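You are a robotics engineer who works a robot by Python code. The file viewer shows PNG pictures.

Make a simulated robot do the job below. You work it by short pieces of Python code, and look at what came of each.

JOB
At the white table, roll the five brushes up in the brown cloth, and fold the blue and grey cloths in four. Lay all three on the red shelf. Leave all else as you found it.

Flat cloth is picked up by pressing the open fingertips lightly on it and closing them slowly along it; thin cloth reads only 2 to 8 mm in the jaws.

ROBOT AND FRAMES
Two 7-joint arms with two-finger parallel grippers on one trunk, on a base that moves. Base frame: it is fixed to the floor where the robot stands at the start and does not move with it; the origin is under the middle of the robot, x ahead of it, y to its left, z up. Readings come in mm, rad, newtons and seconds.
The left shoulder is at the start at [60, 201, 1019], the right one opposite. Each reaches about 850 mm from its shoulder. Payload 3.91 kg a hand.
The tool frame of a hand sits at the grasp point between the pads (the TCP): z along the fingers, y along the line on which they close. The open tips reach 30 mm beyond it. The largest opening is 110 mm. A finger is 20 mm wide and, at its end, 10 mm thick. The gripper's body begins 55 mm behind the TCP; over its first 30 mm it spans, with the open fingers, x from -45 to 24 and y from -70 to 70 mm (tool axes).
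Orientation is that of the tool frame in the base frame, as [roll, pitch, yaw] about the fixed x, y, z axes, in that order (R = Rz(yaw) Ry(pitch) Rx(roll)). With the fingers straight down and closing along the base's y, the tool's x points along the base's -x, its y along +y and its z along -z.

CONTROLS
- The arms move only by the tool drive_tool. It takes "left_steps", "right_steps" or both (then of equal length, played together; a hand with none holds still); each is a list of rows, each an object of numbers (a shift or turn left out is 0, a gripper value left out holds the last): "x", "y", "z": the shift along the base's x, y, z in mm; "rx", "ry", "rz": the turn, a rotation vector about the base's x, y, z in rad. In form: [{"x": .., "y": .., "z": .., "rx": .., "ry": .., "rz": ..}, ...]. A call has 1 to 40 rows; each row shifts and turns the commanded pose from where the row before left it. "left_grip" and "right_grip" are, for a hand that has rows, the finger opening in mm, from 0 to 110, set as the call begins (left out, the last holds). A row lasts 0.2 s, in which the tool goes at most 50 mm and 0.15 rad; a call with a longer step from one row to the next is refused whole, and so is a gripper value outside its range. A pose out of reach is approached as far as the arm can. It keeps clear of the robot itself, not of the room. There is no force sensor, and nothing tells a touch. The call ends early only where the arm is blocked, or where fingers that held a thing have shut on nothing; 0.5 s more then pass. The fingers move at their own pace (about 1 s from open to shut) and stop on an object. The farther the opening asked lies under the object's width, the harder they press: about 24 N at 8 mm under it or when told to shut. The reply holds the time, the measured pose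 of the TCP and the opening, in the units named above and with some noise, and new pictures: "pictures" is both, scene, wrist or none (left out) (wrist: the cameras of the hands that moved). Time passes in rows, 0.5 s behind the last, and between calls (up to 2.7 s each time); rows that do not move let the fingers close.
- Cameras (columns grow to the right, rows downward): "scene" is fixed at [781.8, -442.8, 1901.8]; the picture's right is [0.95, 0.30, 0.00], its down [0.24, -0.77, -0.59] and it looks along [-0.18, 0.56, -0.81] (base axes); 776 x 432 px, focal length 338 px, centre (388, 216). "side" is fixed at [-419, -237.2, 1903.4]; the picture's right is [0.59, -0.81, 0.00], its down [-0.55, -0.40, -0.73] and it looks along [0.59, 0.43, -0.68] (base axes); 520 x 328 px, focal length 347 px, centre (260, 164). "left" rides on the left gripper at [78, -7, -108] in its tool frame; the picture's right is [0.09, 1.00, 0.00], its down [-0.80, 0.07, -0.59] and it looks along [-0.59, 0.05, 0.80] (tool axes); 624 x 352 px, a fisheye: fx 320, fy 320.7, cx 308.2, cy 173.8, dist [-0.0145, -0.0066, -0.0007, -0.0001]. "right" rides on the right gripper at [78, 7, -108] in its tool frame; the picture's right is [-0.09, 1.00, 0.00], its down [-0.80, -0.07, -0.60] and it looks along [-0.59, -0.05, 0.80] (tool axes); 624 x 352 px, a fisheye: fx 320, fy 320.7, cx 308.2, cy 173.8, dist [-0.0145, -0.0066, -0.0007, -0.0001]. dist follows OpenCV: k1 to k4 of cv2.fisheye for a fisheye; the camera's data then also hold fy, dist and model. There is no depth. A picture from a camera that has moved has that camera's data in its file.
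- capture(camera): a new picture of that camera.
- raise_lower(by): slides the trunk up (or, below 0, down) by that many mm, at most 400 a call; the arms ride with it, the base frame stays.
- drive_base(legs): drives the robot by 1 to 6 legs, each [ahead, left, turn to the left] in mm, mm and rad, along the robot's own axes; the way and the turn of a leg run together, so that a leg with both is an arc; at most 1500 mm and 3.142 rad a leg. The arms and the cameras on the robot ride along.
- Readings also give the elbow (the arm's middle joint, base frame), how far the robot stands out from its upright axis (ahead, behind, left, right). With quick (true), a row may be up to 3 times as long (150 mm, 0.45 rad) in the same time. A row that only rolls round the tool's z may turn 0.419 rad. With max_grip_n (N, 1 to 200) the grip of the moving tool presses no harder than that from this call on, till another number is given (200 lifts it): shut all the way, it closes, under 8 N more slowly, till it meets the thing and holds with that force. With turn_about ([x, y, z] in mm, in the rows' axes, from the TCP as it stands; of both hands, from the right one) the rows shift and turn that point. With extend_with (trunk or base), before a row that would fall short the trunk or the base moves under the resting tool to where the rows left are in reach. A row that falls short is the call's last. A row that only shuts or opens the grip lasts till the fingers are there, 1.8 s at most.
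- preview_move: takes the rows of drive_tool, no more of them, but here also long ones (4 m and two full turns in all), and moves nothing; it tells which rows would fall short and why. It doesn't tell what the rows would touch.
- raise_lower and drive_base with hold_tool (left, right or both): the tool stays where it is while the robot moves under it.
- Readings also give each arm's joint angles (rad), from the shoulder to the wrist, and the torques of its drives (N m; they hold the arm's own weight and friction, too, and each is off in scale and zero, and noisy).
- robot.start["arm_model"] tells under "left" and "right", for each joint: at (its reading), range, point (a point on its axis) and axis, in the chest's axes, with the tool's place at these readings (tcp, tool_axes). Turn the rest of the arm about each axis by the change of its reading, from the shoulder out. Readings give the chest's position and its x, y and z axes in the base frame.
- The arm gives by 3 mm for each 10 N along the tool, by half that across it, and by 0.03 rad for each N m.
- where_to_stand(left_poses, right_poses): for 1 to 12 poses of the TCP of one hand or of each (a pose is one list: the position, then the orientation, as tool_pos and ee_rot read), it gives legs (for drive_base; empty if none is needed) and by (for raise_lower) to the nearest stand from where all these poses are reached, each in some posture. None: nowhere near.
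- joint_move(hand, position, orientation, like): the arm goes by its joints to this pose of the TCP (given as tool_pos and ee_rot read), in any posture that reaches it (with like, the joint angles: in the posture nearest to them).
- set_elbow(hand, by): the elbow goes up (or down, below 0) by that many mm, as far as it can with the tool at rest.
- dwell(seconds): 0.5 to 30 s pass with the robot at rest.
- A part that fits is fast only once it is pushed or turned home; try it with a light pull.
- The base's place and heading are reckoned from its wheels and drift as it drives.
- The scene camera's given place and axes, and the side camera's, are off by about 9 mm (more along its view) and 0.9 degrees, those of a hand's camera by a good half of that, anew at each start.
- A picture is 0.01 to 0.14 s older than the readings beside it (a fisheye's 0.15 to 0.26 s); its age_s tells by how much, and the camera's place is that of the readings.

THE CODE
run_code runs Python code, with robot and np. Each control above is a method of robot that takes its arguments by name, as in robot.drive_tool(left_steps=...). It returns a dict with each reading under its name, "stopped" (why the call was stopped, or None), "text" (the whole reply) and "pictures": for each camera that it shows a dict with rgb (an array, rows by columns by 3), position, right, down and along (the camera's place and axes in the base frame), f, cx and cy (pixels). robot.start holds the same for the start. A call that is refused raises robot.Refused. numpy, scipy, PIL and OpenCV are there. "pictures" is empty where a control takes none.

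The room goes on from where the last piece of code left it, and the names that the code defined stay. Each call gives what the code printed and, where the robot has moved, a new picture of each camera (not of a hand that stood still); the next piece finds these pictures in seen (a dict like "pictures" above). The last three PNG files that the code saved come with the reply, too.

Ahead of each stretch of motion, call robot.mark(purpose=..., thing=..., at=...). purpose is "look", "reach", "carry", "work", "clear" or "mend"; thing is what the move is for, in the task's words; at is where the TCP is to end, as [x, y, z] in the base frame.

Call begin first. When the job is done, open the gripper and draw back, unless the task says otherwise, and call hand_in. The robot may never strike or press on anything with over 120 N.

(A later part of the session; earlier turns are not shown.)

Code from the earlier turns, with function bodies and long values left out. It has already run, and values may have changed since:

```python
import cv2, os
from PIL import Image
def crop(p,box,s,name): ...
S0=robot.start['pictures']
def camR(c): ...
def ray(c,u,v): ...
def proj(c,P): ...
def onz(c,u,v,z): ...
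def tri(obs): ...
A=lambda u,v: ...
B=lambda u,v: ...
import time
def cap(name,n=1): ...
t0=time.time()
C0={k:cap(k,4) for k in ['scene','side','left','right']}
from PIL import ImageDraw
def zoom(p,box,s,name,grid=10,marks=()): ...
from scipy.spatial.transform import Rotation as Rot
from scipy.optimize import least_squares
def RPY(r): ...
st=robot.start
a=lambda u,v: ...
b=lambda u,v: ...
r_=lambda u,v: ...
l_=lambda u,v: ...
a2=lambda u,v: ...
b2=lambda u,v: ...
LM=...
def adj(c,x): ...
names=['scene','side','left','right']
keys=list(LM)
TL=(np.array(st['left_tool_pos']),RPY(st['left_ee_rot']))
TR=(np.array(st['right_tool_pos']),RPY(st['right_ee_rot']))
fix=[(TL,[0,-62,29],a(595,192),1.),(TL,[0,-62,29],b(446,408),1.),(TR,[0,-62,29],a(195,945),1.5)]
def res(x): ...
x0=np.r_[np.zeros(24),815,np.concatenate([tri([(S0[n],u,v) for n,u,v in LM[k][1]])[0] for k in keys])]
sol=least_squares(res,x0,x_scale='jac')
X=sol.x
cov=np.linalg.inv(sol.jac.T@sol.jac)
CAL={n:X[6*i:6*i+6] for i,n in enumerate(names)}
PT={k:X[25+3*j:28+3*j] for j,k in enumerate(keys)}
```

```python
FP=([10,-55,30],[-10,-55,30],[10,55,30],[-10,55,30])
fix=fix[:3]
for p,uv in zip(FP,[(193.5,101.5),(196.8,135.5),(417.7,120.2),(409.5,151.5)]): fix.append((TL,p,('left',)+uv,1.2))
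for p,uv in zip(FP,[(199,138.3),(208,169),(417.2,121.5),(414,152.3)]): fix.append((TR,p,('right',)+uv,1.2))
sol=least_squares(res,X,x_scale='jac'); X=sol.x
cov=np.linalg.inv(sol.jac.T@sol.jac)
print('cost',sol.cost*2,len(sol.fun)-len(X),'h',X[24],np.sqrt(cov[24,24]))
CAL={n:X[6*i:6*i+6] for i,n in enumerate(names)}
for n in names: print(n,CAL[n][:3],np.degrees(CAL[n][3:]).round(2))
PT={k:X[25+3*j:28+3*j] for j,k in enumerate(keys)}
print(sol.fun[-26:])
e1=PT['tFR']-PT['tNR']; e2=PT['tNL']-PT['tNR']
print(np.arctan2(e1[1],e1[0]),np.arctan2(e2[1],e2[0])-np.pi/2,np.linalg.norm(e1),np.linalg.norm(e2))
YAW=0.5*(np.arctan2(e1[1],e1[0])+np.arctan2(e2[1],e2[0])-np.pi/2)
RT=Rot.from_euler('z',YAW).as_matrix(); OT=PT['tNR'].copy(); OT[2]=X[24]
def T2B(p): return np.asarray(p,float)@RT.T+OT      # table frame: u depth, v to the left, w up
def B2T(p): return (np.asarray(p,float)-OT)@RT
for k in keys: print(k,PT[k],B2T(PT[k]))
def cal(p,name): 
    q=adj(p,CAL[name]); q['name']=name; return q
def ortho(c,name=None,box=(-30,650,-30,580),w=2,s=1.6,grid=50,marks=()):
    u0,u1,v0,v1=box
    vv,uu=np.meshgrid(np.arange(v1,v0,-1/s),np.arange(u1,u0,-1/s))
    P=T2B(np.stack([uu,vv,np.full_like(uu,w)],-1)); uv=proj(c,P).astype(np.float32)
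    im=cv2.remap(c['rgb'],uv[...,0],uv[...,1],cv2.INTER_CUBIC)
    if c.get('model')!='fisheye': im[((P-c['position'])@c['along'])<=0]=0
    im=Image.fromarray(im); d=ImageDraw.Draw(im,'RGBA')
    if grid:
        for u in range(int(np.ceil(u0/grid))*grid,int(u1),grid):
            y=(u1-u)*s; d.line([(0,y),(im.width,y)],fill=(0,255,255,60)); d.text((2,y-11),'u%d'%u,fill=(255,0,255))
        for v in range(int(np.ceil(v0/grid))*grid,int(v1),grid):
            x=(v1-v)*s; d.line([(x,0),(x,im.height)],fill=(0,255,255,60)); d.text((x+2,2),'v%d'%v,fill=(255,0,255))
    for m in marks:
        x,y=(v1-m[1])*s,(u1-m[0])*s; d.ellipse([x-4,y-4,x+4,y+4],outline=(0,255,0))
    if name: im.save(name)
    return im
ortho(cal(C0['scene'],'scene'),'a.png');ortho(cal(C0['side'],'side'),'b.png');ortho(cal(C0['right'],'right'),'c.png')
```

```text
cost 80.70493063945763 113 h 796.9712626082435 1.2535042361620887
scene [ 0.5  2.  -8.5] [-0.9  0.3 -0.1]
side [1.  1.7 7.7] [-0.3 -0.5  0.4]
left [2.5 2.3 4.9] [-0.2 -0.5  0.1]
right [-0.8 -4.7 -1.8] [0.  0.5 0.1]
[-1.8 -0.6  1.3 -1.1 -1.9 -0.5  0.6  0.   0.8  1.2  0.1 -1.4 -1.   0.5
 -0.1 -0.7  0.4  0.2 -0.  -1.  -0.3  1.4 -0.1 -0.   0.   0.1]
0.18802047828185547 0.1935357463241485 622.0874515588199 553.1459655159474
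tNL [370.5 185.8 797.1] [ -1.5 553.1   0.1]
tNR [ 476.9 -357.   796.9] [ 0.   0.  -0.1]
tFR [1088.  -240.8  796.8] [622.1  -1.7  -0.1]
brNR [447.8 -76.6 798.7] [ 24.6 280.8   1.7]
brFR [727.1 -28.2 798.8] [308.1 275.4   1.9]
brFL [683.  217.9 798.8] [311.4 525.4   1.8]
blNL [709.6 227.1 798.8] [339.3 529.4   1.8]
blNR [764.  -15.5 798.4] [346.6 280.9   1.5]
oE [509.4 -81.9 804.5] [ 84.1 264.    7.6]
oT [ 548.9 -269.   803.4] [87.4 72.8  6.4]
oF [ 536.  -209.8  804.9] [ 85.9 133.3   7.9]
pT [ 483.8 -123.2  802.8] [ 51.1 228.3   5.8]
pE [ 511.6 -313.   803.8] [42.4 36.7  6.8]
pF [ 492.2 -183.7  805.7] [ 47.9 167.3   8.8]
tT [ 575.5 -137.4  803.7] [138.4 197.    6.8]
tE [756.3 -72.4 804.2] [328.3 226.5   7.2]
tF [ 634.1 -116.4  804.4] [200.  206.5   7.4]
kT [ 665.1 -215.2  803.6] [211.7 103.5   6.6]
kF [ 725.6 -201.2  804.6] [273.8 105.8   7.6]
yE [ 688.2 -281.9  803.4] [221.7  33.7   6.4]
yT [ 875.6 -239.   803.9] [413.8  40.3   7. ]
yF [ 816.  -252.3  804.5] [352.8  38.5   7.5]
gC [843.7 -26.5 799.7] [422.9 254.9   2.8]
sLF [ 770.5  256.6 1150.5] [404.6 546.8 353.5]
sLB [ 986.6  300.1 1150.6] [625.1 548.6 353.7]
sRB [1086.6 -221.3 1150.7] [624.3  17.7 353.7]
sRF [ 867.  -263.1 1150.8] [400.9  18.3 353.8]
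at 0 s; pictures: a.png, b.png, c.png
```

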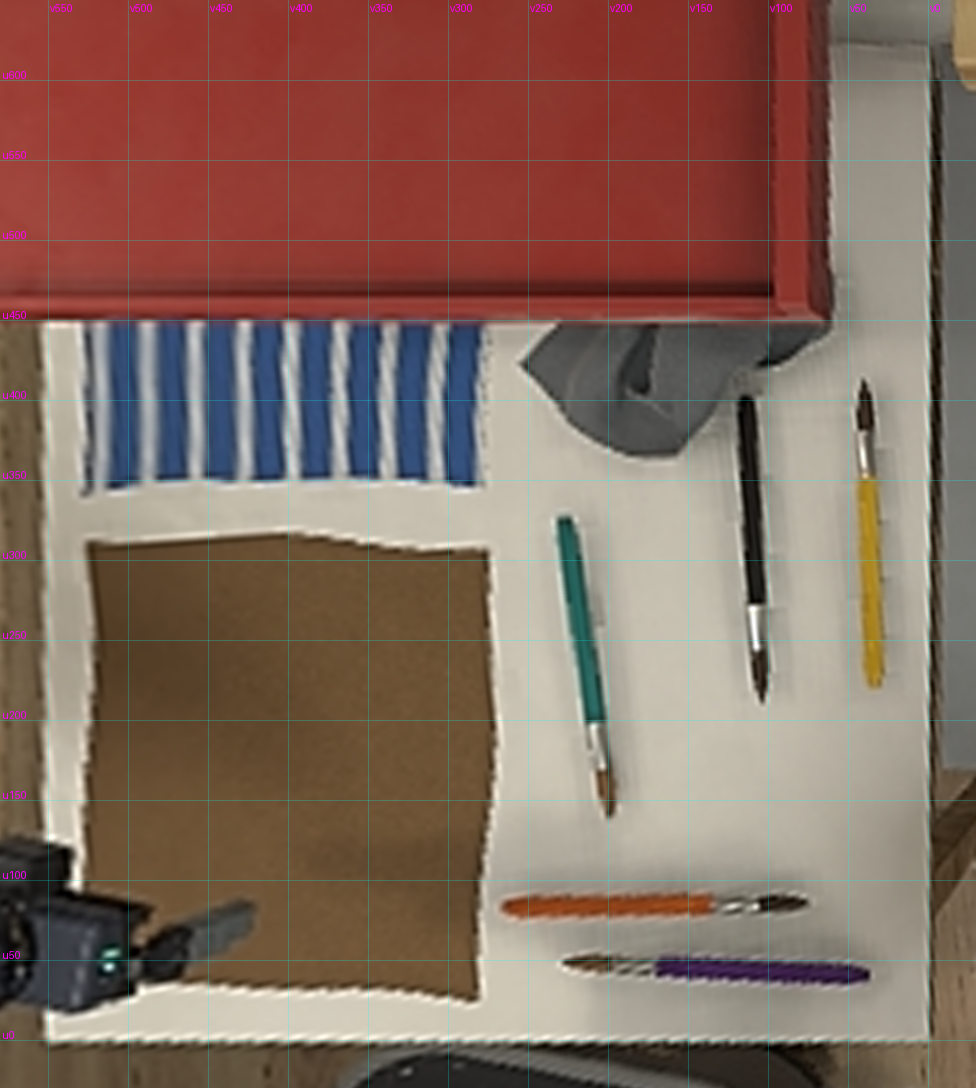

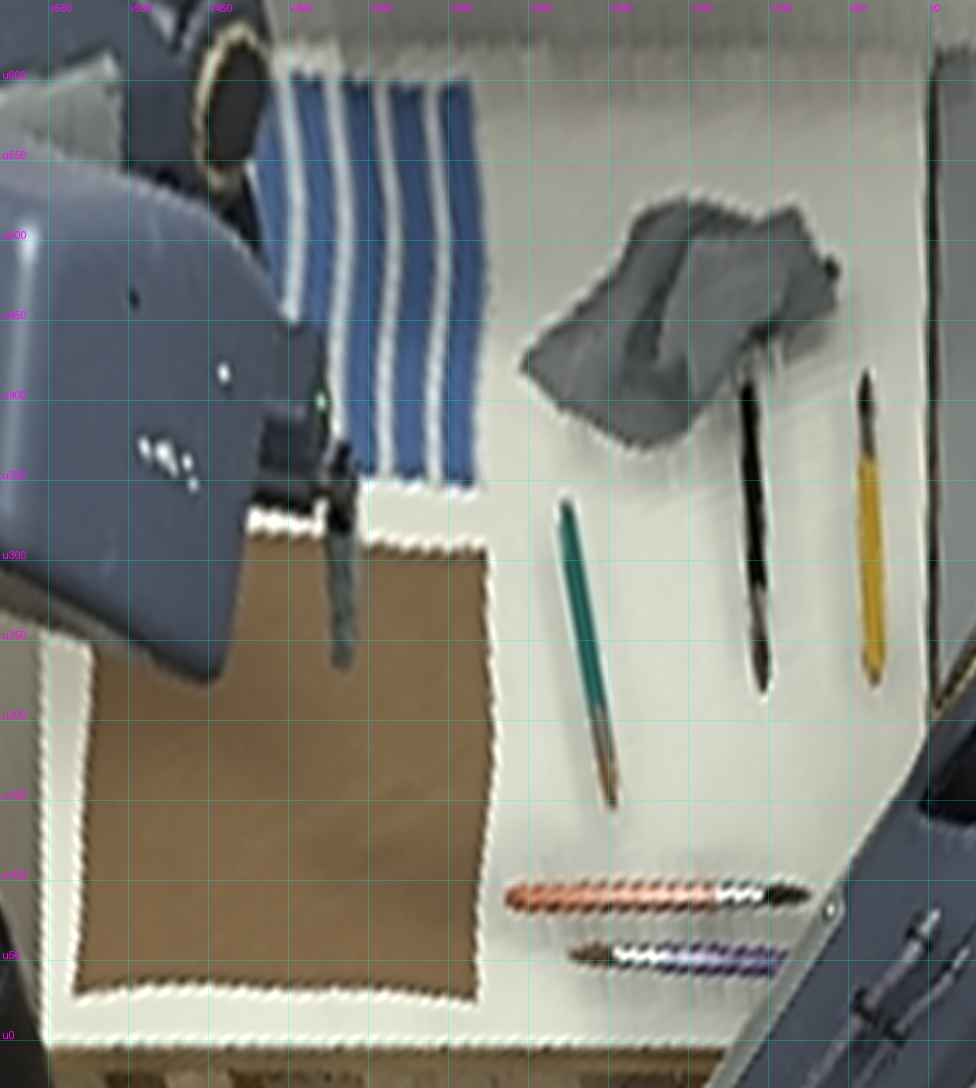

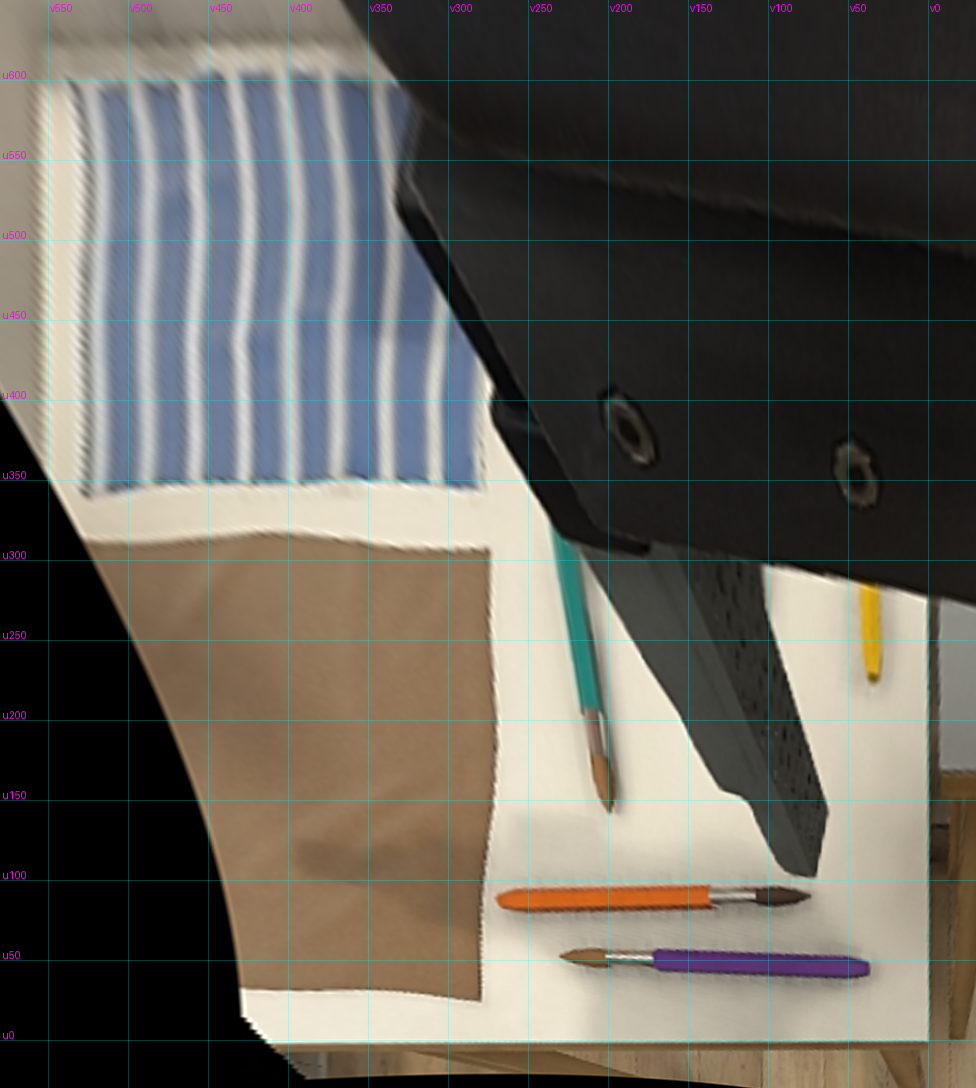

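```python
cs,cd,cl,cr=[cal(C0[n],n) for n in names]
zoom(C0['scene'],(200,230,400,432),5,'a.png',20)
zoom(C0['side'],(180,190,440,328),5,'b.png',20)
zoom(C0['right'],(280,0,624,200),3.5,'c.png',20)
def onplane(c,u,v,axis,val):
    o=B2T(c['position']); d=ray(c,u,v)@RT; return o+d*(val-o[axis])/d[axis]
print('robot',B2T([0,0,0]))
print('shelf floor back', onplane(cd,320+225/7,50+152/7,0,625),onplane(cd,320+1088/7,50+324/7,0,625),onplane(cs,420+420/4,160+135/4,0,625),onplane(cs,420+533/4,160+868/4,0,625))
print('shelf front bottom', onplane(cd,320+100/7,50+330/7,0,402),onplane(cd,320+1098/7,50+562/7,0,402))
print('lip top front', onplane(cd,320+600/7,50+412/7,0,402),onplane(cs,420+120/4,160+500/4,0,402))
print('side inner', onplane(cs,420+430/4,160+106/4,2,353.7),onplane(cs,420+533/4,160+868/4,2,353.7))
```

```text
robot [-400.5  441.  -797. ]
shelf floor back [625.  528.3 321.3] [625.   19.3 322.3] [625.  530.4 325.1] [625.   25.7 321.9]
shelf front bottom [402.  545.3 310.9] [402.    5.9 308.6]
lip top front [402.  263.9 330.9] [402.  207.1 334.5]
side inner [623.2 534.3 353.7] [611.3  18.7 353.7]
at 0 s; pictures: a.png, b.png, c.png
```

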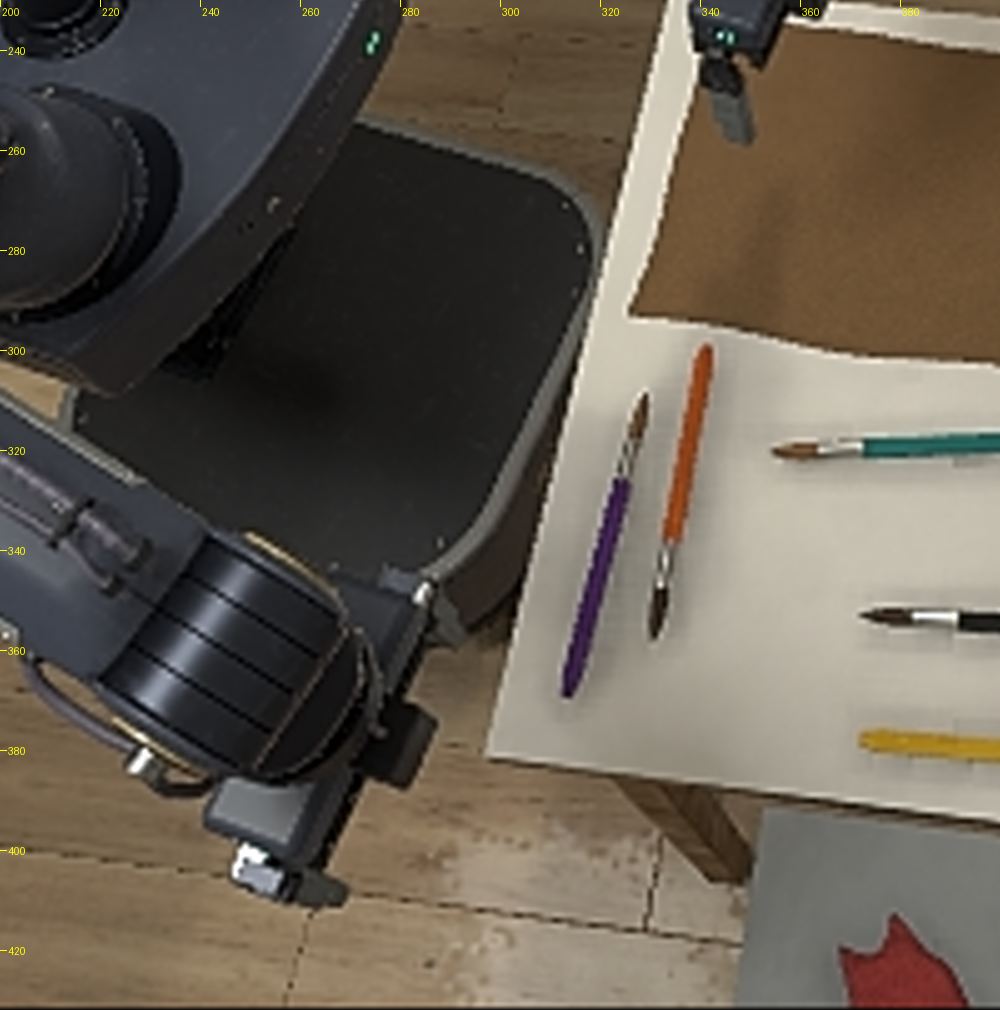

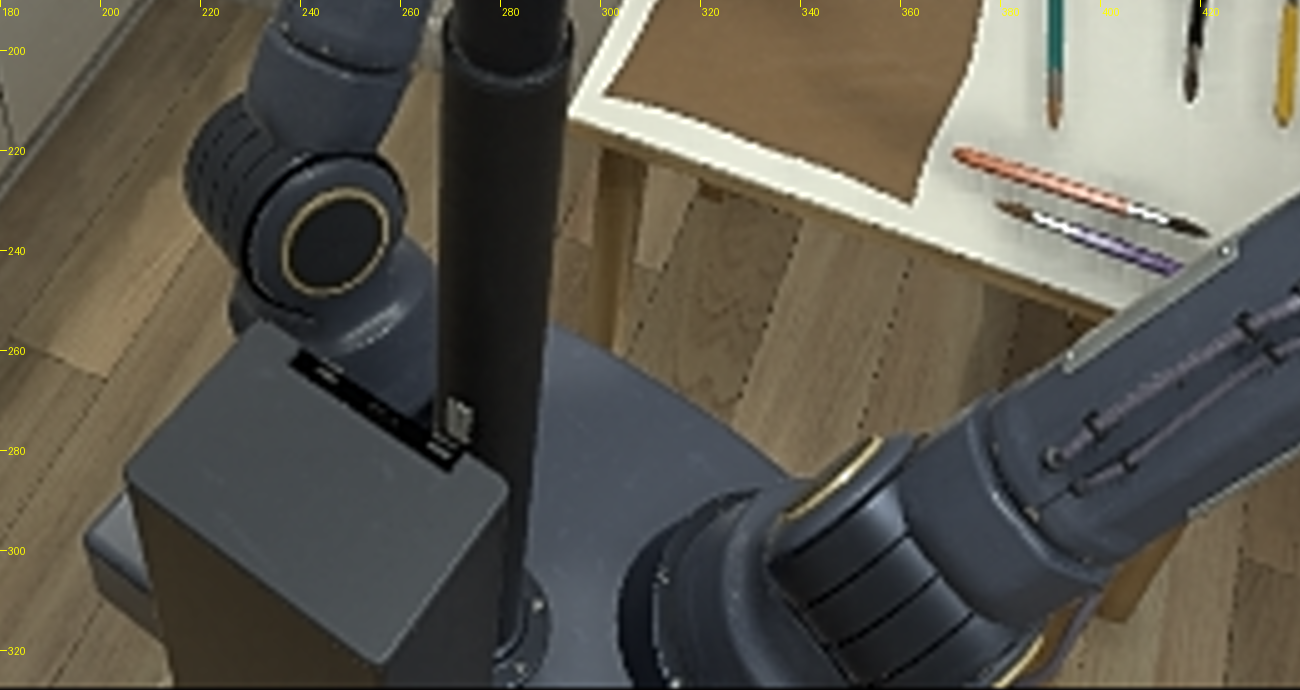

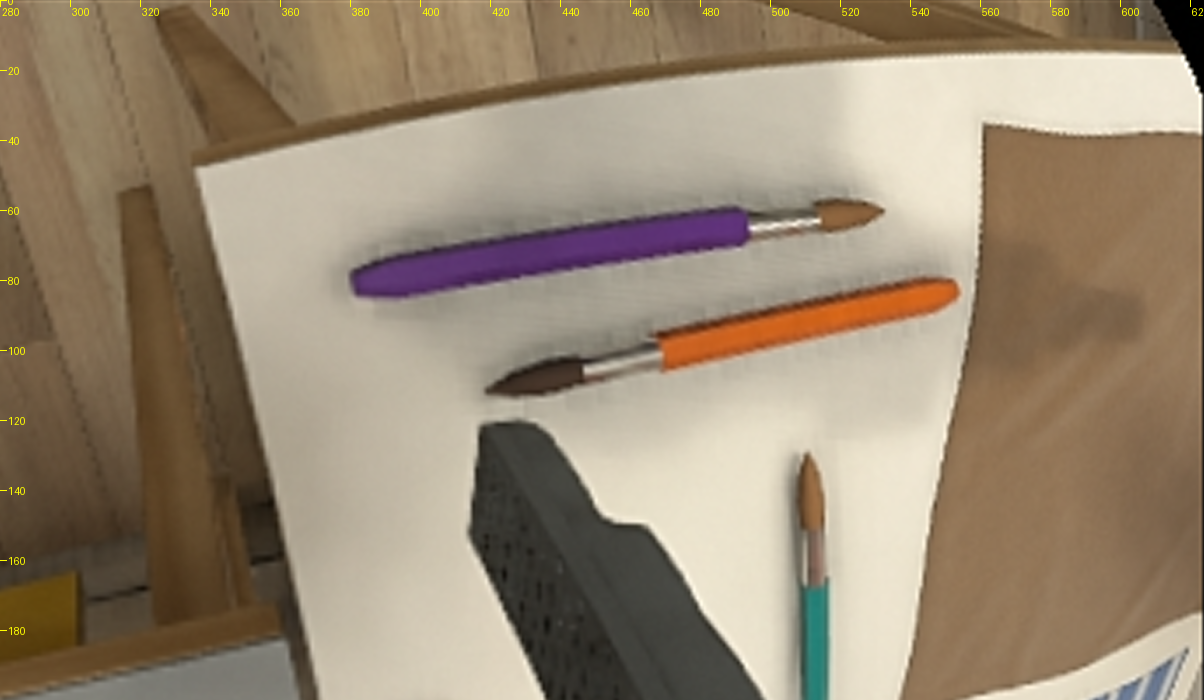

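```python
print('right foot',B2T(onz(cs,200+710/5,230+880/5,0)),B2T(onz(cs,200+750/5,230+884/5,0)),B2T(onz(cr,280+160/3.5,10/3.5,0)),B2T(onz(cr,280+200/3.5,6/3.5,0)),B2T(onz(cd,180+1100/5,190+617/5,0)),B2T(onz(cd,180+1132/5,190+622/5,0)))
for z in (150,200,250,300,350):
    print(z,[onz(cs,200+u/5,230+v/5,z)[:2] for u,v in [(360,115),(540,172),(590,210),(602,260),(500,525),(450,572)]])
print('chest',[onz(cs,200+u/5,230+v/5,840)[:2] for u,v in [(360,20),(290,140),(200,260),(100,360)]])
for u in (0,20,40): print('left leg',onplane(cd,180+620/5,190+155/5,0,u),onplane(cd,180+597/5,190+345/5,0,u))
print('cabinet',B2T(onz(cs,400,194,0)),B2T(onz(cs,305,188,0)))
```

```text
right foot [  45.9   22.  -797. ] [  85.8   22.9 -797. ] [  42.8   28.8 -797. ] [  48.3   66.9 -797. ] [ 207.2  -34.1 -797. ] [ 216.1  -66.4 -797. ]
150 [array([-149.3,  277.6]), array([ 85. , 272.7]), array([159.8, 245.8]), array([197.7, 193.5]), array([ 216.8, -104.8]), array([ 189.4, -161.8])]
200 [array([-122.7,  256.9]), array([104.9, 252.2]), array([177.5, 226. ]), array([214.4, 175.2]), array([ 233. , -114.6]), array([ 206.3, -169.9])]
250 [array([-96.2, 236.2]), array([124.8, 231.6]), array([195.3, 206.2]), array([231.1, 156.9]), array([ 249.1, -124.4]), array([ 223.2, -178.1])]
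300 [array([-69.6, 215.5]), array([144.7, 211.1]), array([213.1, 186.5]), array([247.8, 138.6]), array([ 265.3, -134.2]), array([ 240.1, -186.3])]
350 [array([-43.1, 194.9]), array([164.5, 190.6]), array([230.8, 166.7]), array([264.5, 120.4]), array([ 281.4, -144. ]), array([ 257.1, -194.5])]
chest [array([178.2,  64.2]), array([179.7, -40.6]), array([ 168.1, -140.2]), array([ 143.7, -221.6])]
left leg [  0.  506.4 -28.5] [   0.   506.1 -311.6]
left leg [ 20.  511.5 -55. ] [  20.   511.2 -344.7]
left leg [ 40.  516.6 -81.4] [  40.   516.3 -377.8]
cabinet [ 209.6 1394.3 -797. ] [-487.2 1370.9 -797. ]
at 0 s; pictures: none, as the robot has not moved
```

```python
AM=robot.start['arm_model']
def fk(hand,q,full=False):
    m=AM[hand]; Rm=np.eye(3); t=np.zeros(3); pts=[]
    for i in range(7):
        p=np.array(m['point'][i]); ax=np.array(m['axis'][i]); ax=ax/np.linalg.norm(ax)
        pts.append(Rm@p+t)
        Q=Rot.from_rotvec(ax*(q[i]-m['at'][i])).as_matrix()
        t=t+Rm@(p-Q@p); Rm=Rm@Q
    P=Rm@np.array(m['tcp'])+t; O=Rm@np.array(m['tool_axes']).T
    return (P,O,pts) if full else (P,O)
def ik(hand,P,O,q0=None):
    m=AM[hand]; lo,hi=np.array(m['range']).T; q0=np.array(m['at'] if q0 is None else q0)
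    def f(q):
        p,o=fk(hand,q); return np.r_[p-P,200*Rot.from_matrix(o@O.T).as_rotvec(),.5*(q-q0)]
    s=least_squares(f,np.clip(q0,lo+.03,hi-.03),bounds=(lo+.02,hi-.02)); return s.x,np.linalg.norm(s.fun[:6])
D0=np.diag([-1.,1,-1])
def ori(yaw=0,pitch=0,side=0):
    # table frame; yaw about the vertical, then fingers leaned forward (+u) by pitch, then to the left (+v) by side; degrees
    return Rot.from_euler('x',side,degrees=True).as_matrix()@Rot.from_euler('y',-pitch,degrees=True).as_matrix()@Rot.from_euler('z',yaw,degrees=True).as_matrix()@D0
np.set_printoptions(precision=2,suppress=True)
for su in (-300,-260):
    print('stand',su)
    for hand,p,o,zc in [('left',[35,490,30],ori(-90),222),('right',[35,315,30],ori(90),222),('left',[35,490,130],ori(-90),222),('left',[300,490,40],ori(-90,-30),222),('right',[300,315,40],ori(90,-30),222),
        ('right',[310,37,30],ori(0),222),('right',[47,130,30],ori(90),222),('right',[355,300,30],ori(90),222),('left',[355,510,30],ori(-90),222),('right',[415,245,30],ori(0,20),222),('left',[120,510,40],ori(-90,30),222),
        ('left',[560,450,350],ori(0,50),349),('right',[560,120,350],ori(0,50),349),('right',[450,280,360],ori(90,20),349)]:
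        q,e=ik(hand,np.array(p)-[su,335,zc],o); print(hand,p,round(e,1),q, fk(hand,q,True)[2][3]+[su,335,zc])
```

```text
stand -300
left [35, 490, 30] 0.0 [-0.02  0.55  0.18  2.25 -0.86  0.59 -0.61] [-65.1  632.94 493.72]
right [35, 315, 30] 0.0 [-0.33  0.78  0.27  2.08 -0.82  0.69 -0.28] [-19.18 124.8  476.32]
left [35, 490, 130] 0.0 [-0.14  0.26  0.17  2.18 -0.5   0.88 -0.91] [-155.72  637.44  533.18]
left [300, 490, 40] 0.0 [-0.06  1.5   0.08  0.21 -0.37  1.98 -1.44] [ 94.45 527.17 251.33]
right [300, 315, 40] 14.7 [-0.26  1.63 -0.16  0.06 -0.02  1.99 -1.26] [ 83.73 223.42 232.59]
right [310, 37, 30] 0.0 [ 0.13  0.99 -0.05  1.06 -0.34  1.07  0.  ] [ 36.89  35.96 385.88]
right [47, 130, 30] 0.0 [ 0.18  0.51  0.21  2.22 -0.86  0.61 -0.8 ] [-81.61   5.77 490.69]
right [355, 300, 30] 0.0 [-0.22  1.35  0.14  0.61 -0.5   1.31 -1.15] [ 79.86 177.01 315.9 ]
left [355, 510, 30] 0.0 [ 0.02  1.19  0.18  0.81 -0.56  1.23 -1.31] [ 71.02 586.5  339.42]
right [415, 245, 30] 0.0 [-0.22  1.25 -0.11  0.81 -0.39  0.83  0.36] [ 70.76 162.91 347.02]
left [120, 510, 40] 0.0 [ 0.12  0.57  0.24  2.32 -2.09  0.53  0.41] [-61.34 655.61 482.05]
left [560, 450, 350] 11.4 [-0.19  1.41 -0.09  0.05 -0.41  0.84  0.18] [ 85.11 495.63 422.84]
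right [560, 120, 350] 7.0 [-0.05  1.35 -0.02  0.05 -0.33  0.85 -0.02] [ 87.33 124.06 424.15]
right [450, 280, 360] 14.4 [-0.32  1.34 -0.03  0.05 -0.39  1.46 -1.34] [ 69.6  204.47 459.64]
stand -260
left [35, 490, 30] 0.0 [-0.07  0.5   0.15  2.38 -0.92  0.53 -0.5 ] [-40.21 627.89 504.67]
right [35, 315, 30] 0.0 [-0.4   0.74  0.27  2.19 -0.86  0.63 -0.15] [  8.09 133.19 487.13]
left [35, 490, 130] 0.0 [-0.23  0.17  0.11  2.3  -0.47  0.86 -0.88] [-147.26  639.23  539.69]
left [300, 490, 40] 0.0 [ 0.    1.26  0.21  0.74 -0.44  1.74 -1.3 ] [119.56 573.61 319.28]
right [300, 315, 40] 0.0 [-0.23  1.45  0.2   0.48 -0.33  1.83 -1.15] [124.78 190.82 287.02]
right [310, 37, 30] 0.0 [ 0.13  0.88 -0.07  1.28 -0.36  0.96  0.03] [ 55.02  28.57 414.63]
right [47, 130, 30] 0.0 [ 0.16  0.44  0.18  2.36 -0.92  0.55 -0.72] [-59.56   8.04 501.68]
right [355, 300, 30] 0.0 [-0.19  1.21  0.2   0.93 -0.57  1.18 -1.03] [108.26 151.49 355.13]
left [355, 510, 30] 0.0 [ 0.05  1.06  0.22  1.08 -0.61  1.12 -1.21] [ 92.41 608.72 371.74]
right [415, 245, 30] 0.0 [-0.27  1.13 -0.16  1.08 -0.4   0.7   0.44] [ 92.61 160.73 385.76]
left [120, 510, 40] 0.0 [ 0.17  0.54  0.31  2.45 -2.19  0.61  0.54] [-30.98 663.91 484.65]
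left [560, 450, 350] 0.0 [-0.24  1.16 -0.12  0.55 -0.5   0.66  0.35] [ 98.42 515.03 502.21]
right [560, 120, 350] 0.0 [-0.07  1.07 -0.07  0.62 -0.38  0.61  0.12] [ 92.99  98.8  510.33]
right [450, 280, 360] 0.0 [-0.32  1.13  0.08  0.45 -0.52  1.35 -1.22] [ 87.63 176.14 518.37]
at 0 s; pictures: none, as the robot has not moved
```

```python
goal=T2B([-260,335,0])[:2]; cur=np.array(st['robot x, y, heading'][:2]); th=YAW
V=np.array([[np.sin(th)/th,-(1-np.cos(th))/th],[(1-np.cos(th))/th,np.sin(th)/th]])
al=np.linalg.solve(V,goal-cur); print(goal,al)
Rz=Rot.from_euler('z',th).as_matrix()
robot.mark(purpose='reach',thing='brushes on the white table',at=[float(x) for x in np.r_[goal,0]+Rz@(TR[0]-np.r_[cur,0])])
last=robot.drive_base(legs=[[float(al[0]),float(al[1]),float(th)]])
print(last['text'])
```

```text
[158.09 -77.41] [152.34 -95.37]
t: 1.9
left_tool_pos: [646.2, 83.7, 969.0]
left_ee_rot: [3.138, -0.002, -2.953]
left_gripper_width: 110.0
left_joint angles: [-0.396, 0.682, -0.03, 1.428, -0.333, 1.183, 0.524]
left_joint torques: [-5.07, -12.57, 1.92, -5.07, -0.1, -0.07, 0.07]
left_elbow: [371.0, 178.0, 1293.0]
right_tool_pos: [702.8, -369.4, 1001.0]
right_ee_rot: [3.14, -0.004, -2.955]
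right_gripper_width: 110.0
right_joint angles: [0.218, 0.391, -0.049, 1.412, -0.333, 1.262, -0.173]
right_joint torques: [-3.48, -10.66, 1.7, -4.93, 0.03, 0.13, -0.21]
right_elbow: [403.0, -374.0, 1303.0]
trunk travel left (down, up): [-463.0, 127.0]
robot x, y, heading: [160.7, -79.2, 0.185]
stands out: [560.0, 290.0, 290.0, 460.0]
chest position: [160.9, -80.1, 1018.5]
chest axes: [[0.9824, 0.1867, -0.0024], [-0.1867, 0.9824, 0.0009], [0.0025, -0.0004, 1.0]]
at 2 s; pictures: scene, right, left, side
```

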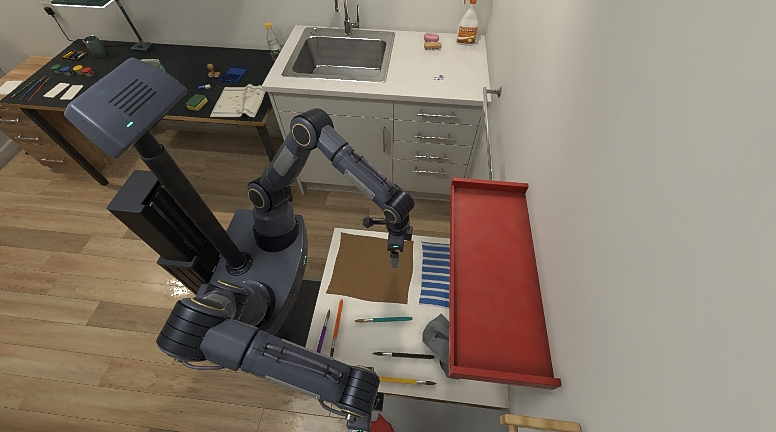

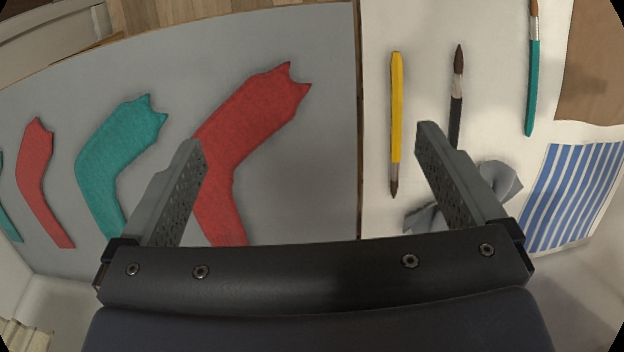

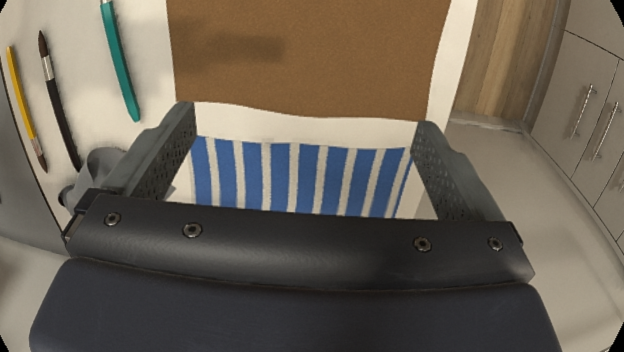

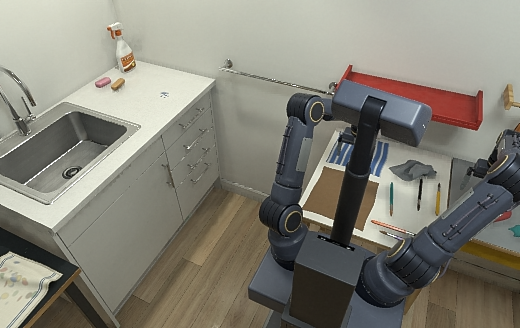

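```python
C1={k:cap(k,3) for k in names}
zoom(C1['right'],(360,0,624,260),4,'a.png',20,marks=[proj(cal(C1['right'],'right'),PT[k]) for k in keys])
zoom(C1['left'],(0,0,240,220),5,'b.png',20,marks=[proj(cal(C1['left'],'left'),PT[k]) for k in keys])
zoom(C1['left'],(360,80,480,200),6,'c.png',20,marks=[proj(cal(C1['left'],'left'),PT[k]) for k in keys])
```

```text
at 2 s; pictures: a.png, b.png, c.png
```

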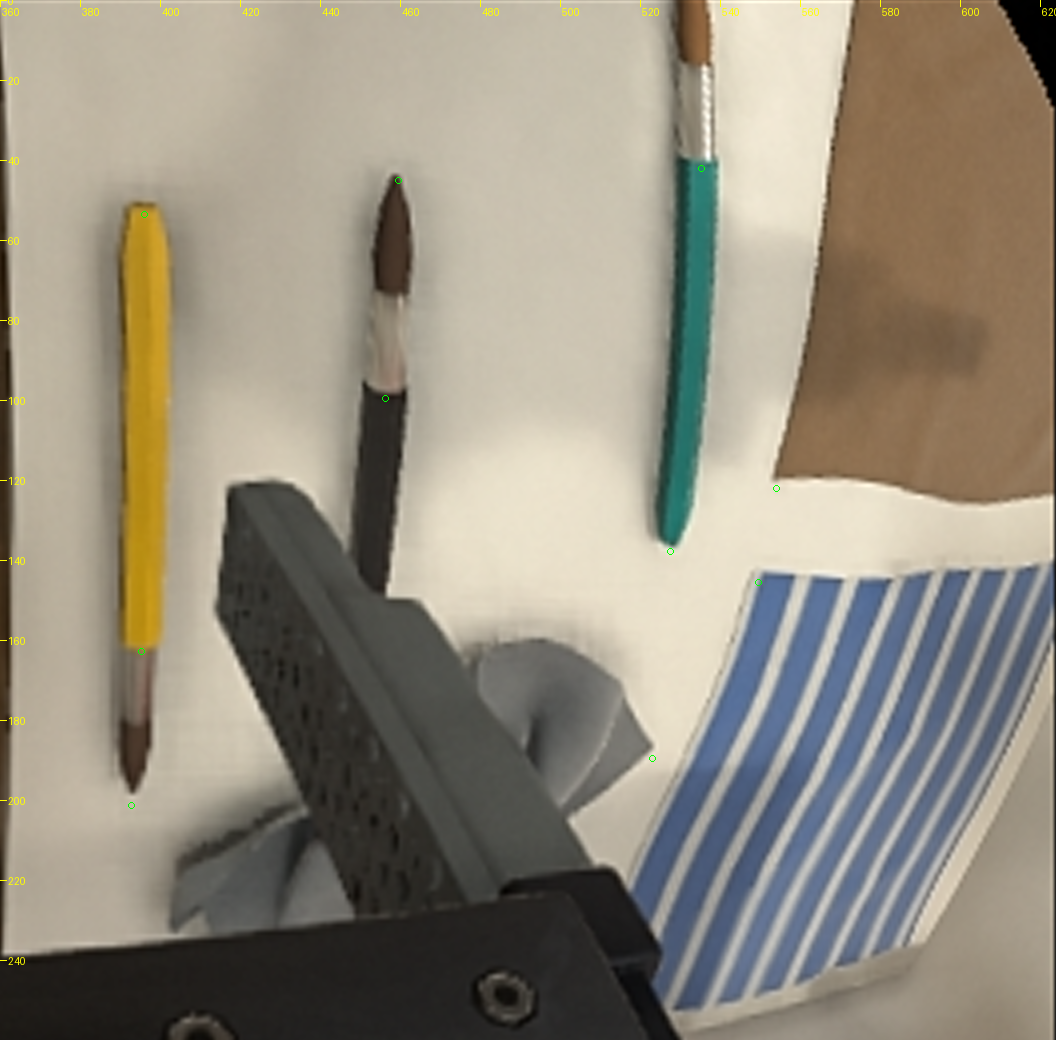

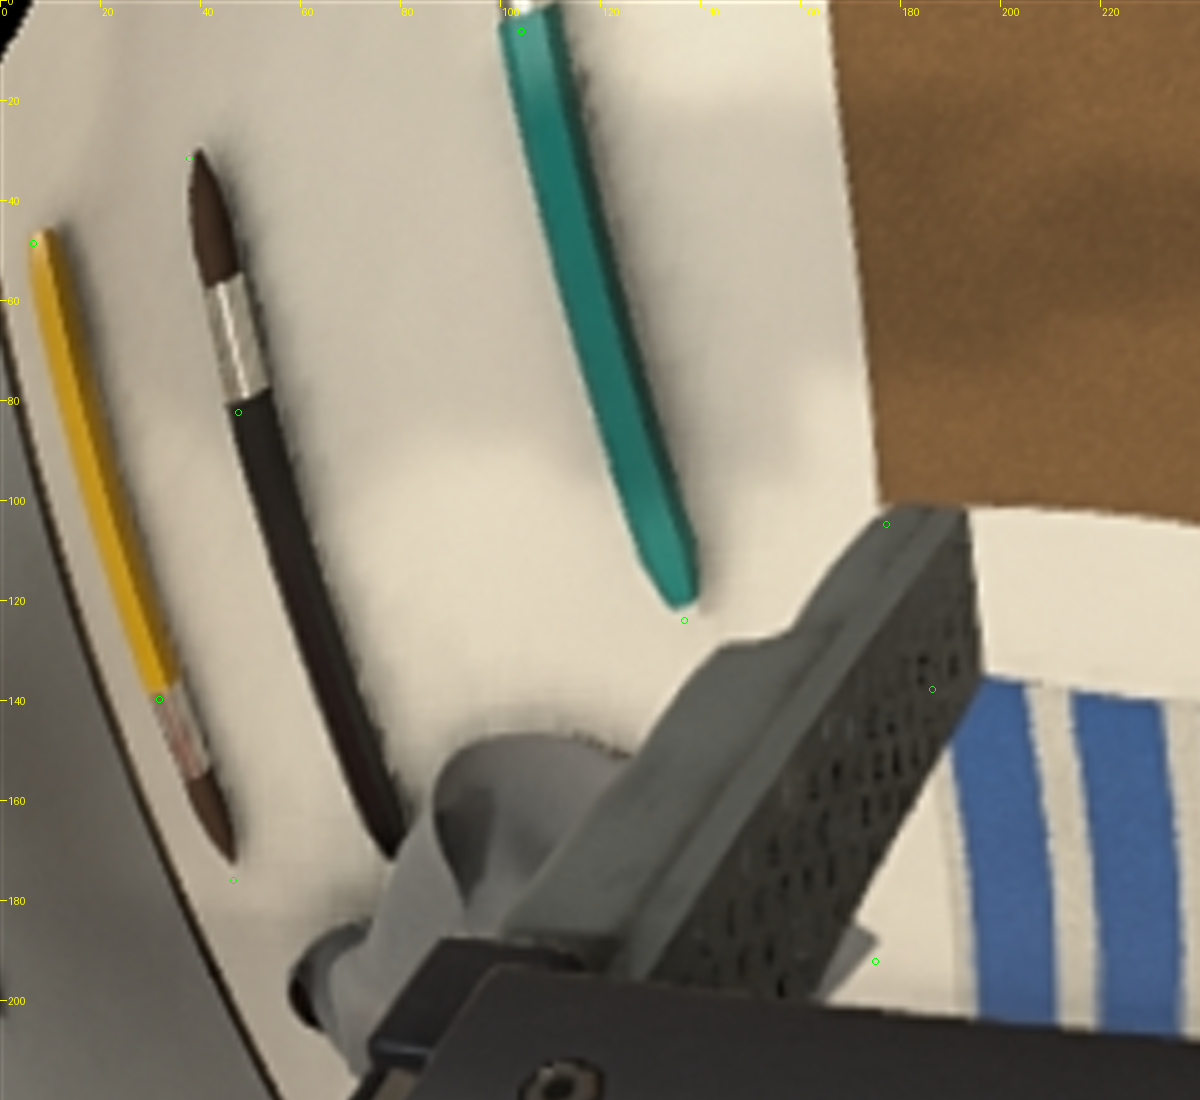

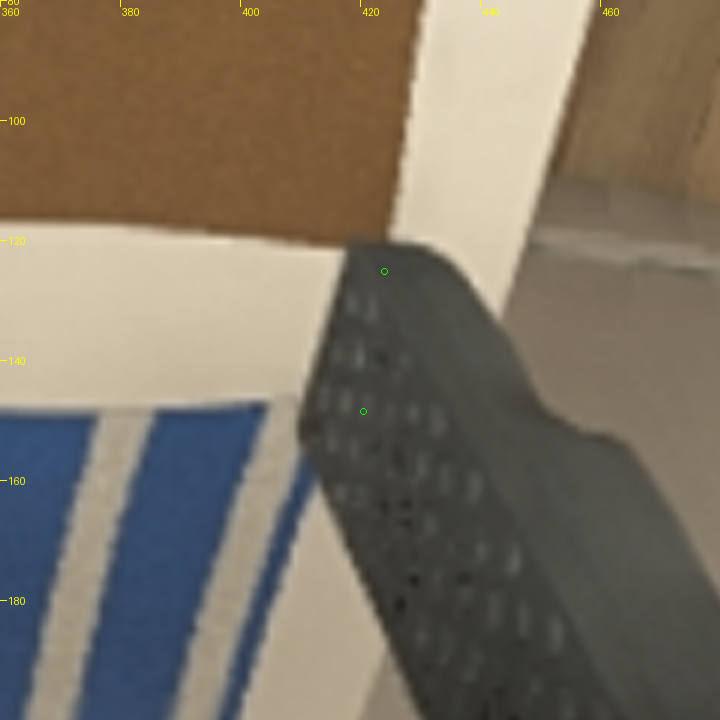

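```python
VIEWS={n:(n,S0[n],0) for n in names}
VIEWS['right1']=('right',C1['right'],1); VIEWS['left1']=('left',C1['left'],1)
r1=lambda u,v:('right1',360+u/4,v/4); l1=lambda u,v:('left1',u/5,v/5)
add={'yE':[r1(143,205),l1(42,233)],'yF':[r1(140,646),l1(164,688)],'yT':[r1(133,795),l1(234,866)],'kT':[r1(395,173),l1(200,148)],'kF':[r1(385,389),l1(249,400)],
'tF':[r1(697,161),l1(528,12)],'tE':[r1(668,545),l1(681,603)],'brFR':[r1(773,481),l1(879,503)],'blNR':[r1(755,571)],'gC':[r1(654,747),l1(879,941)],'brFL':[('left1',424.5,122.3)]}
for k,v in add.items(): LM[k][1].extend(v)
def drift(c,d):
    c=dict(c); Q=Rot.from_euler('z',d[2]).as_matrix(); o=np.array([600,-100,0.])
    c['position']=Q@(c['position']-o)+o+[d[0],d[1],0]
    for k in ('right','down','along'): c[k]=Q@c[k]
    return c
def res2(x):
    d=x[-3:]; h=x[24]; out=list(d/[5,5,.01])
    raw={k:adj(p,x[6*names.index(n):6*names.index(n)+6]) for k,(n,p,s) in VIEWS.items()}
    cams={k:(drift(raw[k],d) if VIEWS[k][2]==0 else raw[k]) for k in raw}
    for i,n in enumerate(names):
        s=1 if i<2 else .55
        out+=list(x[6*i:6*i+3]/(s*np.array([5,5,9])))+list(x[6*i+3:6*i+6]/(s*0.01))
    for j,k in enumerate(keys):
        P=x[25+3*j:28+3*j]; hh,ob=LM[k]
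        if hh is not None: out.append((P[2]-h-hh)/1.)
        for n,u,v in ob: out+=list((proj(cams[n],P)-[u,v])/(.5 if n in('scene','side') else .8))
    for T,p,(n,u,v),s in fix: out+=list((proj(raw[n],T[0]+T[1]@np.array(p,float))-[u,v])/s)
    zs=[x[25+3*keys.index(k)+2] for k in ['sLF','sLB','sRB','sRF']]
    out+=list((np.array(zs)-np.mean(zs))/1.)
    return np.array(out)
def refit(x0):
    global X2,CAL,PT,DR,YAW,RT,OT
    sol=least_squares(res2,x0,x_scale='jac'); X2=sol.x; cov=np.linalg.inv(sol.jac.T@sol.jac)
    print('cost',sol.cost*2,len(sol.fun)-len(X2),'h',X2[24],np.sqrt(cov[24,24]),'drift',X2[-3:-1],X2[-1])
    CAL={n:X2[6*i:6*i+6] for i,n in enumerate(names)}; DR=X2[-3:]
    for n in names: print(n,CAL[n][:3],np.degrees(CAL[n][3:]).round(2))
    PT={k:X2[25+3*j:28+3*j] for j,k in enumerate(keys)}
    e1=PT['tFR']-PT['tNR']; e2=PT['tNL']-PT['tNR']
    YAW=0.5*(np.arctan2(e1[1],e1[0])+np.arctan2(e2[1],e2[0])-np.pi/2)
    RT=Rot.from_euler('z',YAW).as_matrix(); OT=PT['tNR'].copy(); OT[2]=X2[24]
def cal(p,name):
    q=adj(p,CAL[name])
    if name in('scene','side'): q=drift(q,DR)
    q['name']=name; return q
refit(np.r_[X,0,0,0])
print(YAW,OT)
for k in keys: print(k,B2T(PT[k]))
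ortho(cal(C1['right'],'right'),'a.png',box=(180,450,0,260),w=7,s=4,grid=20)
```

```text
cost 107.47014673607512 153 h 795.7138840850373 1.2345089159216442 drift [-2.55 -0.87] 0.0018261506709797628
scene [ 1.13  3.13 -5.89] [-0.94  0.23 -0.04]
side [ 1.72  1.18 10.46] [-0.35 -0.52  0.39]
left [2.66 2.9  4.94] [-0.01 -0.5   0.01]
right [-0.65 -4.16 -1.83] [0.2  0.39 0.01]
0.19306904691813886 [ 474.5  -358.28  795.71]
tNL [ -1.5  552.44   0.15]
tNR [ 0.    0.   -0.06]
tFR [621.05  -1.68  -0.18]
brNR [ 24.51 281.09   1.97]
brFR [307.14 274.04   1.9 ]
brFL [311.56 525.31   1.94]
blNL [338.72 528.84   1.85]
blNR [345.61 280.25   1.26]
oE [ 84.07 263.72   7.81]
oT [87.35 72.85  7.19]
oF [ 85.97 133.07   8.11]
pT [ 50.82 227.62   6.65]
pE [42.29 36.48  7.46]
pF [ 47.79 167.08   8.91]
tT [138.51 196.66   7.21]
tE [328.03 225.43   7.03]
tF [199.71 206.43   6.83]
kT [212.   103.34   6.26]
kF [274.04 106.41   6.69]
yE [221.68  33.74   6.39]
yT [412.59  40.38   6.59]
yF [353.04  38.43   7.07]
gC [421.1  255.21   1.99]
sLF [404.4  546.31 352.61]
sLB [624.49 547.9  352.69]
sRB [623.9   17.9  352.78]
sRF [400.78  18.5  352.9 ]
at 2 s; pictures: a.png
```

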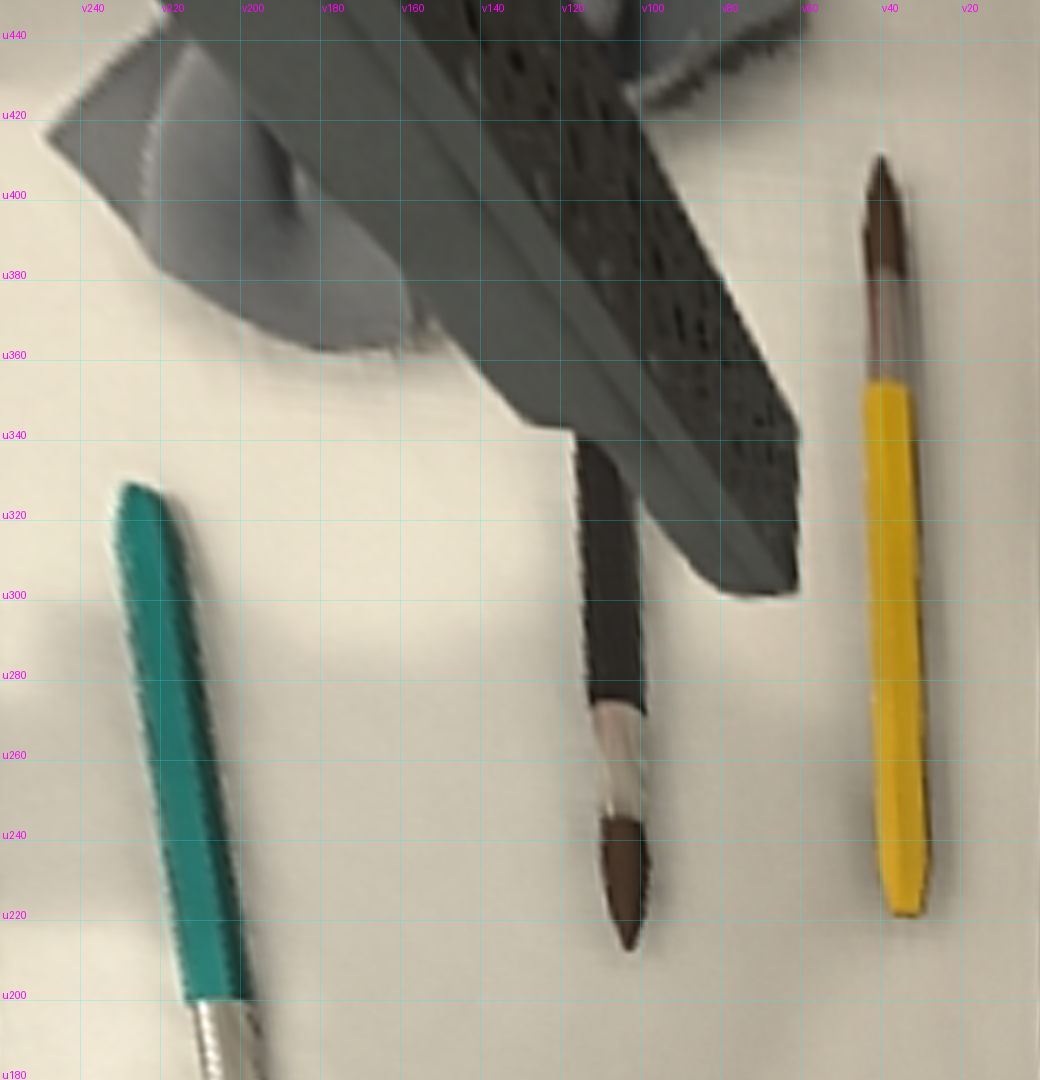

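```python
from scipy.interpolate import PchipInterpolator
H=('left','right')
def meas(h,r=None):
    r=r or last
    return np.array(r[h+'_tool_pos'],float),RPY(r[h+'_ee_rot'])
CMD={h:meas(h) for h in H}
def tip_of(P,O): return B2T(P+30*O[:,2])
def tip(h): return tip_of(*meas(h))
def ctip(h): return tip_of(*CMD[h])
def cori(h): return RT.T@CMD[h][1]
def build(h,kf):
    # kf: list of (rows, tip in table frame, orientation in table frame or None)
    P0,O0=CMD[h]; ts=[0]; ps=[tip_of(P0,O0)]; Os=[RT.T@O0]
    for n,p,o in kf:
        ts.append(ts[-1]+n); ps.append(np.array(ps[-1] if p is None else p,float)); Os.append(Os[-1] if o is None else o)
    rv=[Rot.from_matrix(o@Os[0].T).as_rotvec() for o in Os]
    t=np.arange(ts[-1]+1)
    pp=PchipInterpolator(ts,np.array(ps))(t); rr=PchipInterpolator(ts,np.array(rv))(t)
    rows=[]; Pp,Op=P0,O0
    for i in range(1,len(t)):
        O=RT@Rot.from_rotvec(rr[i]).as_matrix()@Os[0]; P=T2B(pp[i])-30*O[:,2]
        d=P-Pp; w=Rot.from_matrix(O@Op.T).as_rotvec()
        rows.append({k:round(float(x),5) if abs(x)>1e-5 else 0. for k,x in zip(('x','y','z','rx','ry','rz'),np.r_[d,w])}); Pp,Op=P,O
    return rows,(Pp,Op)
def stepmax(rows): return round(max(np.linalg.norm([r['x'],r['y'],r['z']]) for r in rows),1),round(max(np.linalg.norm([r['rx'],r['ry'],r['rz']]) for r in rows),3)
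ZR={k:0. for k in ('x','y','z','rx','ry','rz')}
def report(hs=H):
    for h in hs:
        P,O=meas(h); print(' ',h,'tip',tip(h),'err',(P-CMD[h][0])@RT,'rot err',np.degrees(Rot.from_matrix(O@CMD[h][1].T).as_rotvec()@RT),'w',last[h+'_gripper_width'])
def go(left=None,right=None,lg=None,rg=None,mark=None,preview=False,quiet=False,**kw):
    global last
    args={}; ends={}
    for h,kf,g in (('left',left,lg),('right',right,rg)):
        if kf is not None:
            args[h+'_steps'],ends[h]=build(h,kf)
            if g is not None and not preview: args[h+'_grip']=float(g)
    n=max(len(args[h+'_steps']) for h in ends)
    for h in ends: args[h+'_steps']+= [dict(ZR) for _ in range(n-len(args[h+'_steps']))]
    if preview:
        print({h:stepmax(args[h+'_steps']) for h in ends},n); r=robot.preview_move(**args); print(r['text']); return r
    if mark:
        h=mark[2] if len(mark)>2 else list(ends)[-1]
        robot.mark(purpose=mark[0],thing=mark[1],at=[float(x) for x in (ends[h][0] if isinstance(h,str) else T2B(h))])
    last=robot.drive_tool(**args,**kw)
    CMD.update(ends)
    if last['stopped'] or not quiet:
        print('t',last['t'],'stopped',last['stopped']); report(list(ends))
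    if last['stopped']:
        print(last['text']); raise RuntimeError('stopped')
    return last
HOLD=[(1,None,None)]
kl=[(13,[280,620,110],ori(-90,0,-20))]; kr=[(5,[317,37,90],ori(2)),(2,[317,37.1,40],None)]
go(kl,kr,preview=True)
```

```text
{'left': (np.float64(18.1), np.float64(0.123)), 'right': (np.float64(44.6), np.float64(0.013))} 13
every row is in reach
at 2 s; pictures: scene, side
```

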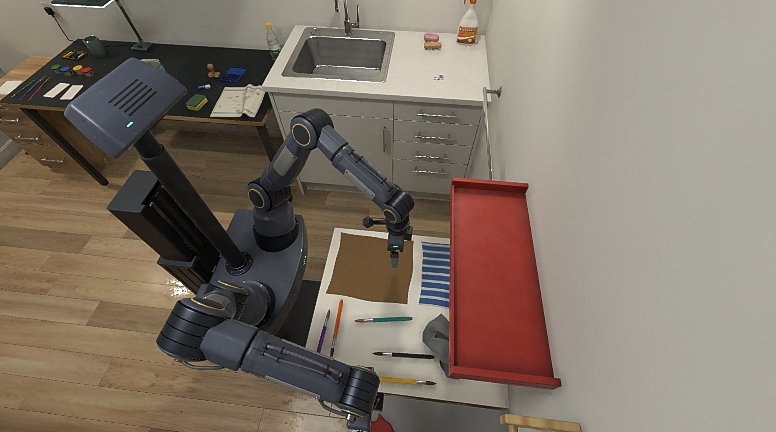

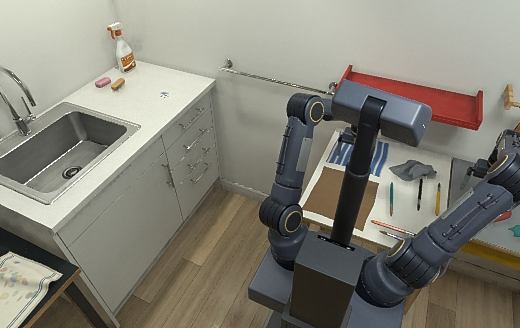

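```python
kr=[(8,[317,37,85],ori(2)),(4,[317,37.1,35],None)]; kl=[(12,[280,620,110],ori(-90,0,-20))]
go(kl,kr,lg=50,rg=40,mark=('reach','yellow brush'))
C2={k:cap(k,2) for k in ('left','right')}
c=cal(C2['right'],'right')
zoom(c,(100,0,624,260),2.4,'a.png',20,marks=[proj(c,PT[k]) for k in keys])
c=cal(C2['left'],'left')
zoom(c,(0,0,624,260),2,'b.png',20,marks=[proj(c,PT[k]) for k in keys])
print(last['text'])
```

```text
t 5.5 stopped None
  left tip [278.52 620.44 110.65] err [-1.39  0.58  0.6 ] rot err [-0.28  0.19 -0.01] w 50.1
  right tip [315.74  37.5   36.89] err [-1.32  0.51  1.89] rot err [-0.2  -0.12  0.15] w 40.4
t: 5.5
left_tool_pos: [626.9, 314.3, 934.5]
left_ee_rot: [-3.138, 0.354, 1.765]
left_gripper_width: 50.1
left_joint angles: [0.487, 0.648, 0.382, 1.326, -0.239, 1.213, -1.656]
left_joint torques: [-5.81, -15.05, 3.57, -4.32, 0.31, -0.06, 0.09]
left_elbow: [323.0, 342.0, 1240.0]
right_tool_pos: [777.1, -260.8, 862.6]
right_ee_rot: [-3.138, 0.002, -2.911]
right_gripper_width: 40.4
right_joint angles: [0.108, 0.81, -0.042, 1.281, -0.375, 1.03, 0.01]
right_joint torques: [-5.69, -13.5, 1.58, -5.11, 0.11, 0.17, -0.11]
right_elbow: [514.0, -324.0, 1229.0]
left joints allow a turn about the tool's z of: [1.745, -5.411]
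right joints allow a turn about the tool's z of: [3.665, -3.316]
trunk travel left (down, up): [-463.0, 127.0]
robot x, y, heading: [160.8, -79.2, 0.185]
stands out: [620.0, 290.0, 450.0, 370.0]
chest position: [160.7, -79.1, 1018.6]
chest axes: [[0.9824, 0.1867, -0.0023], [-0.1867, 0.9824, -0.0002], [0.0023, 0.0006, 1.0]]
at 6 s; pictures: scene, right, left, side, a.png, b.png
```

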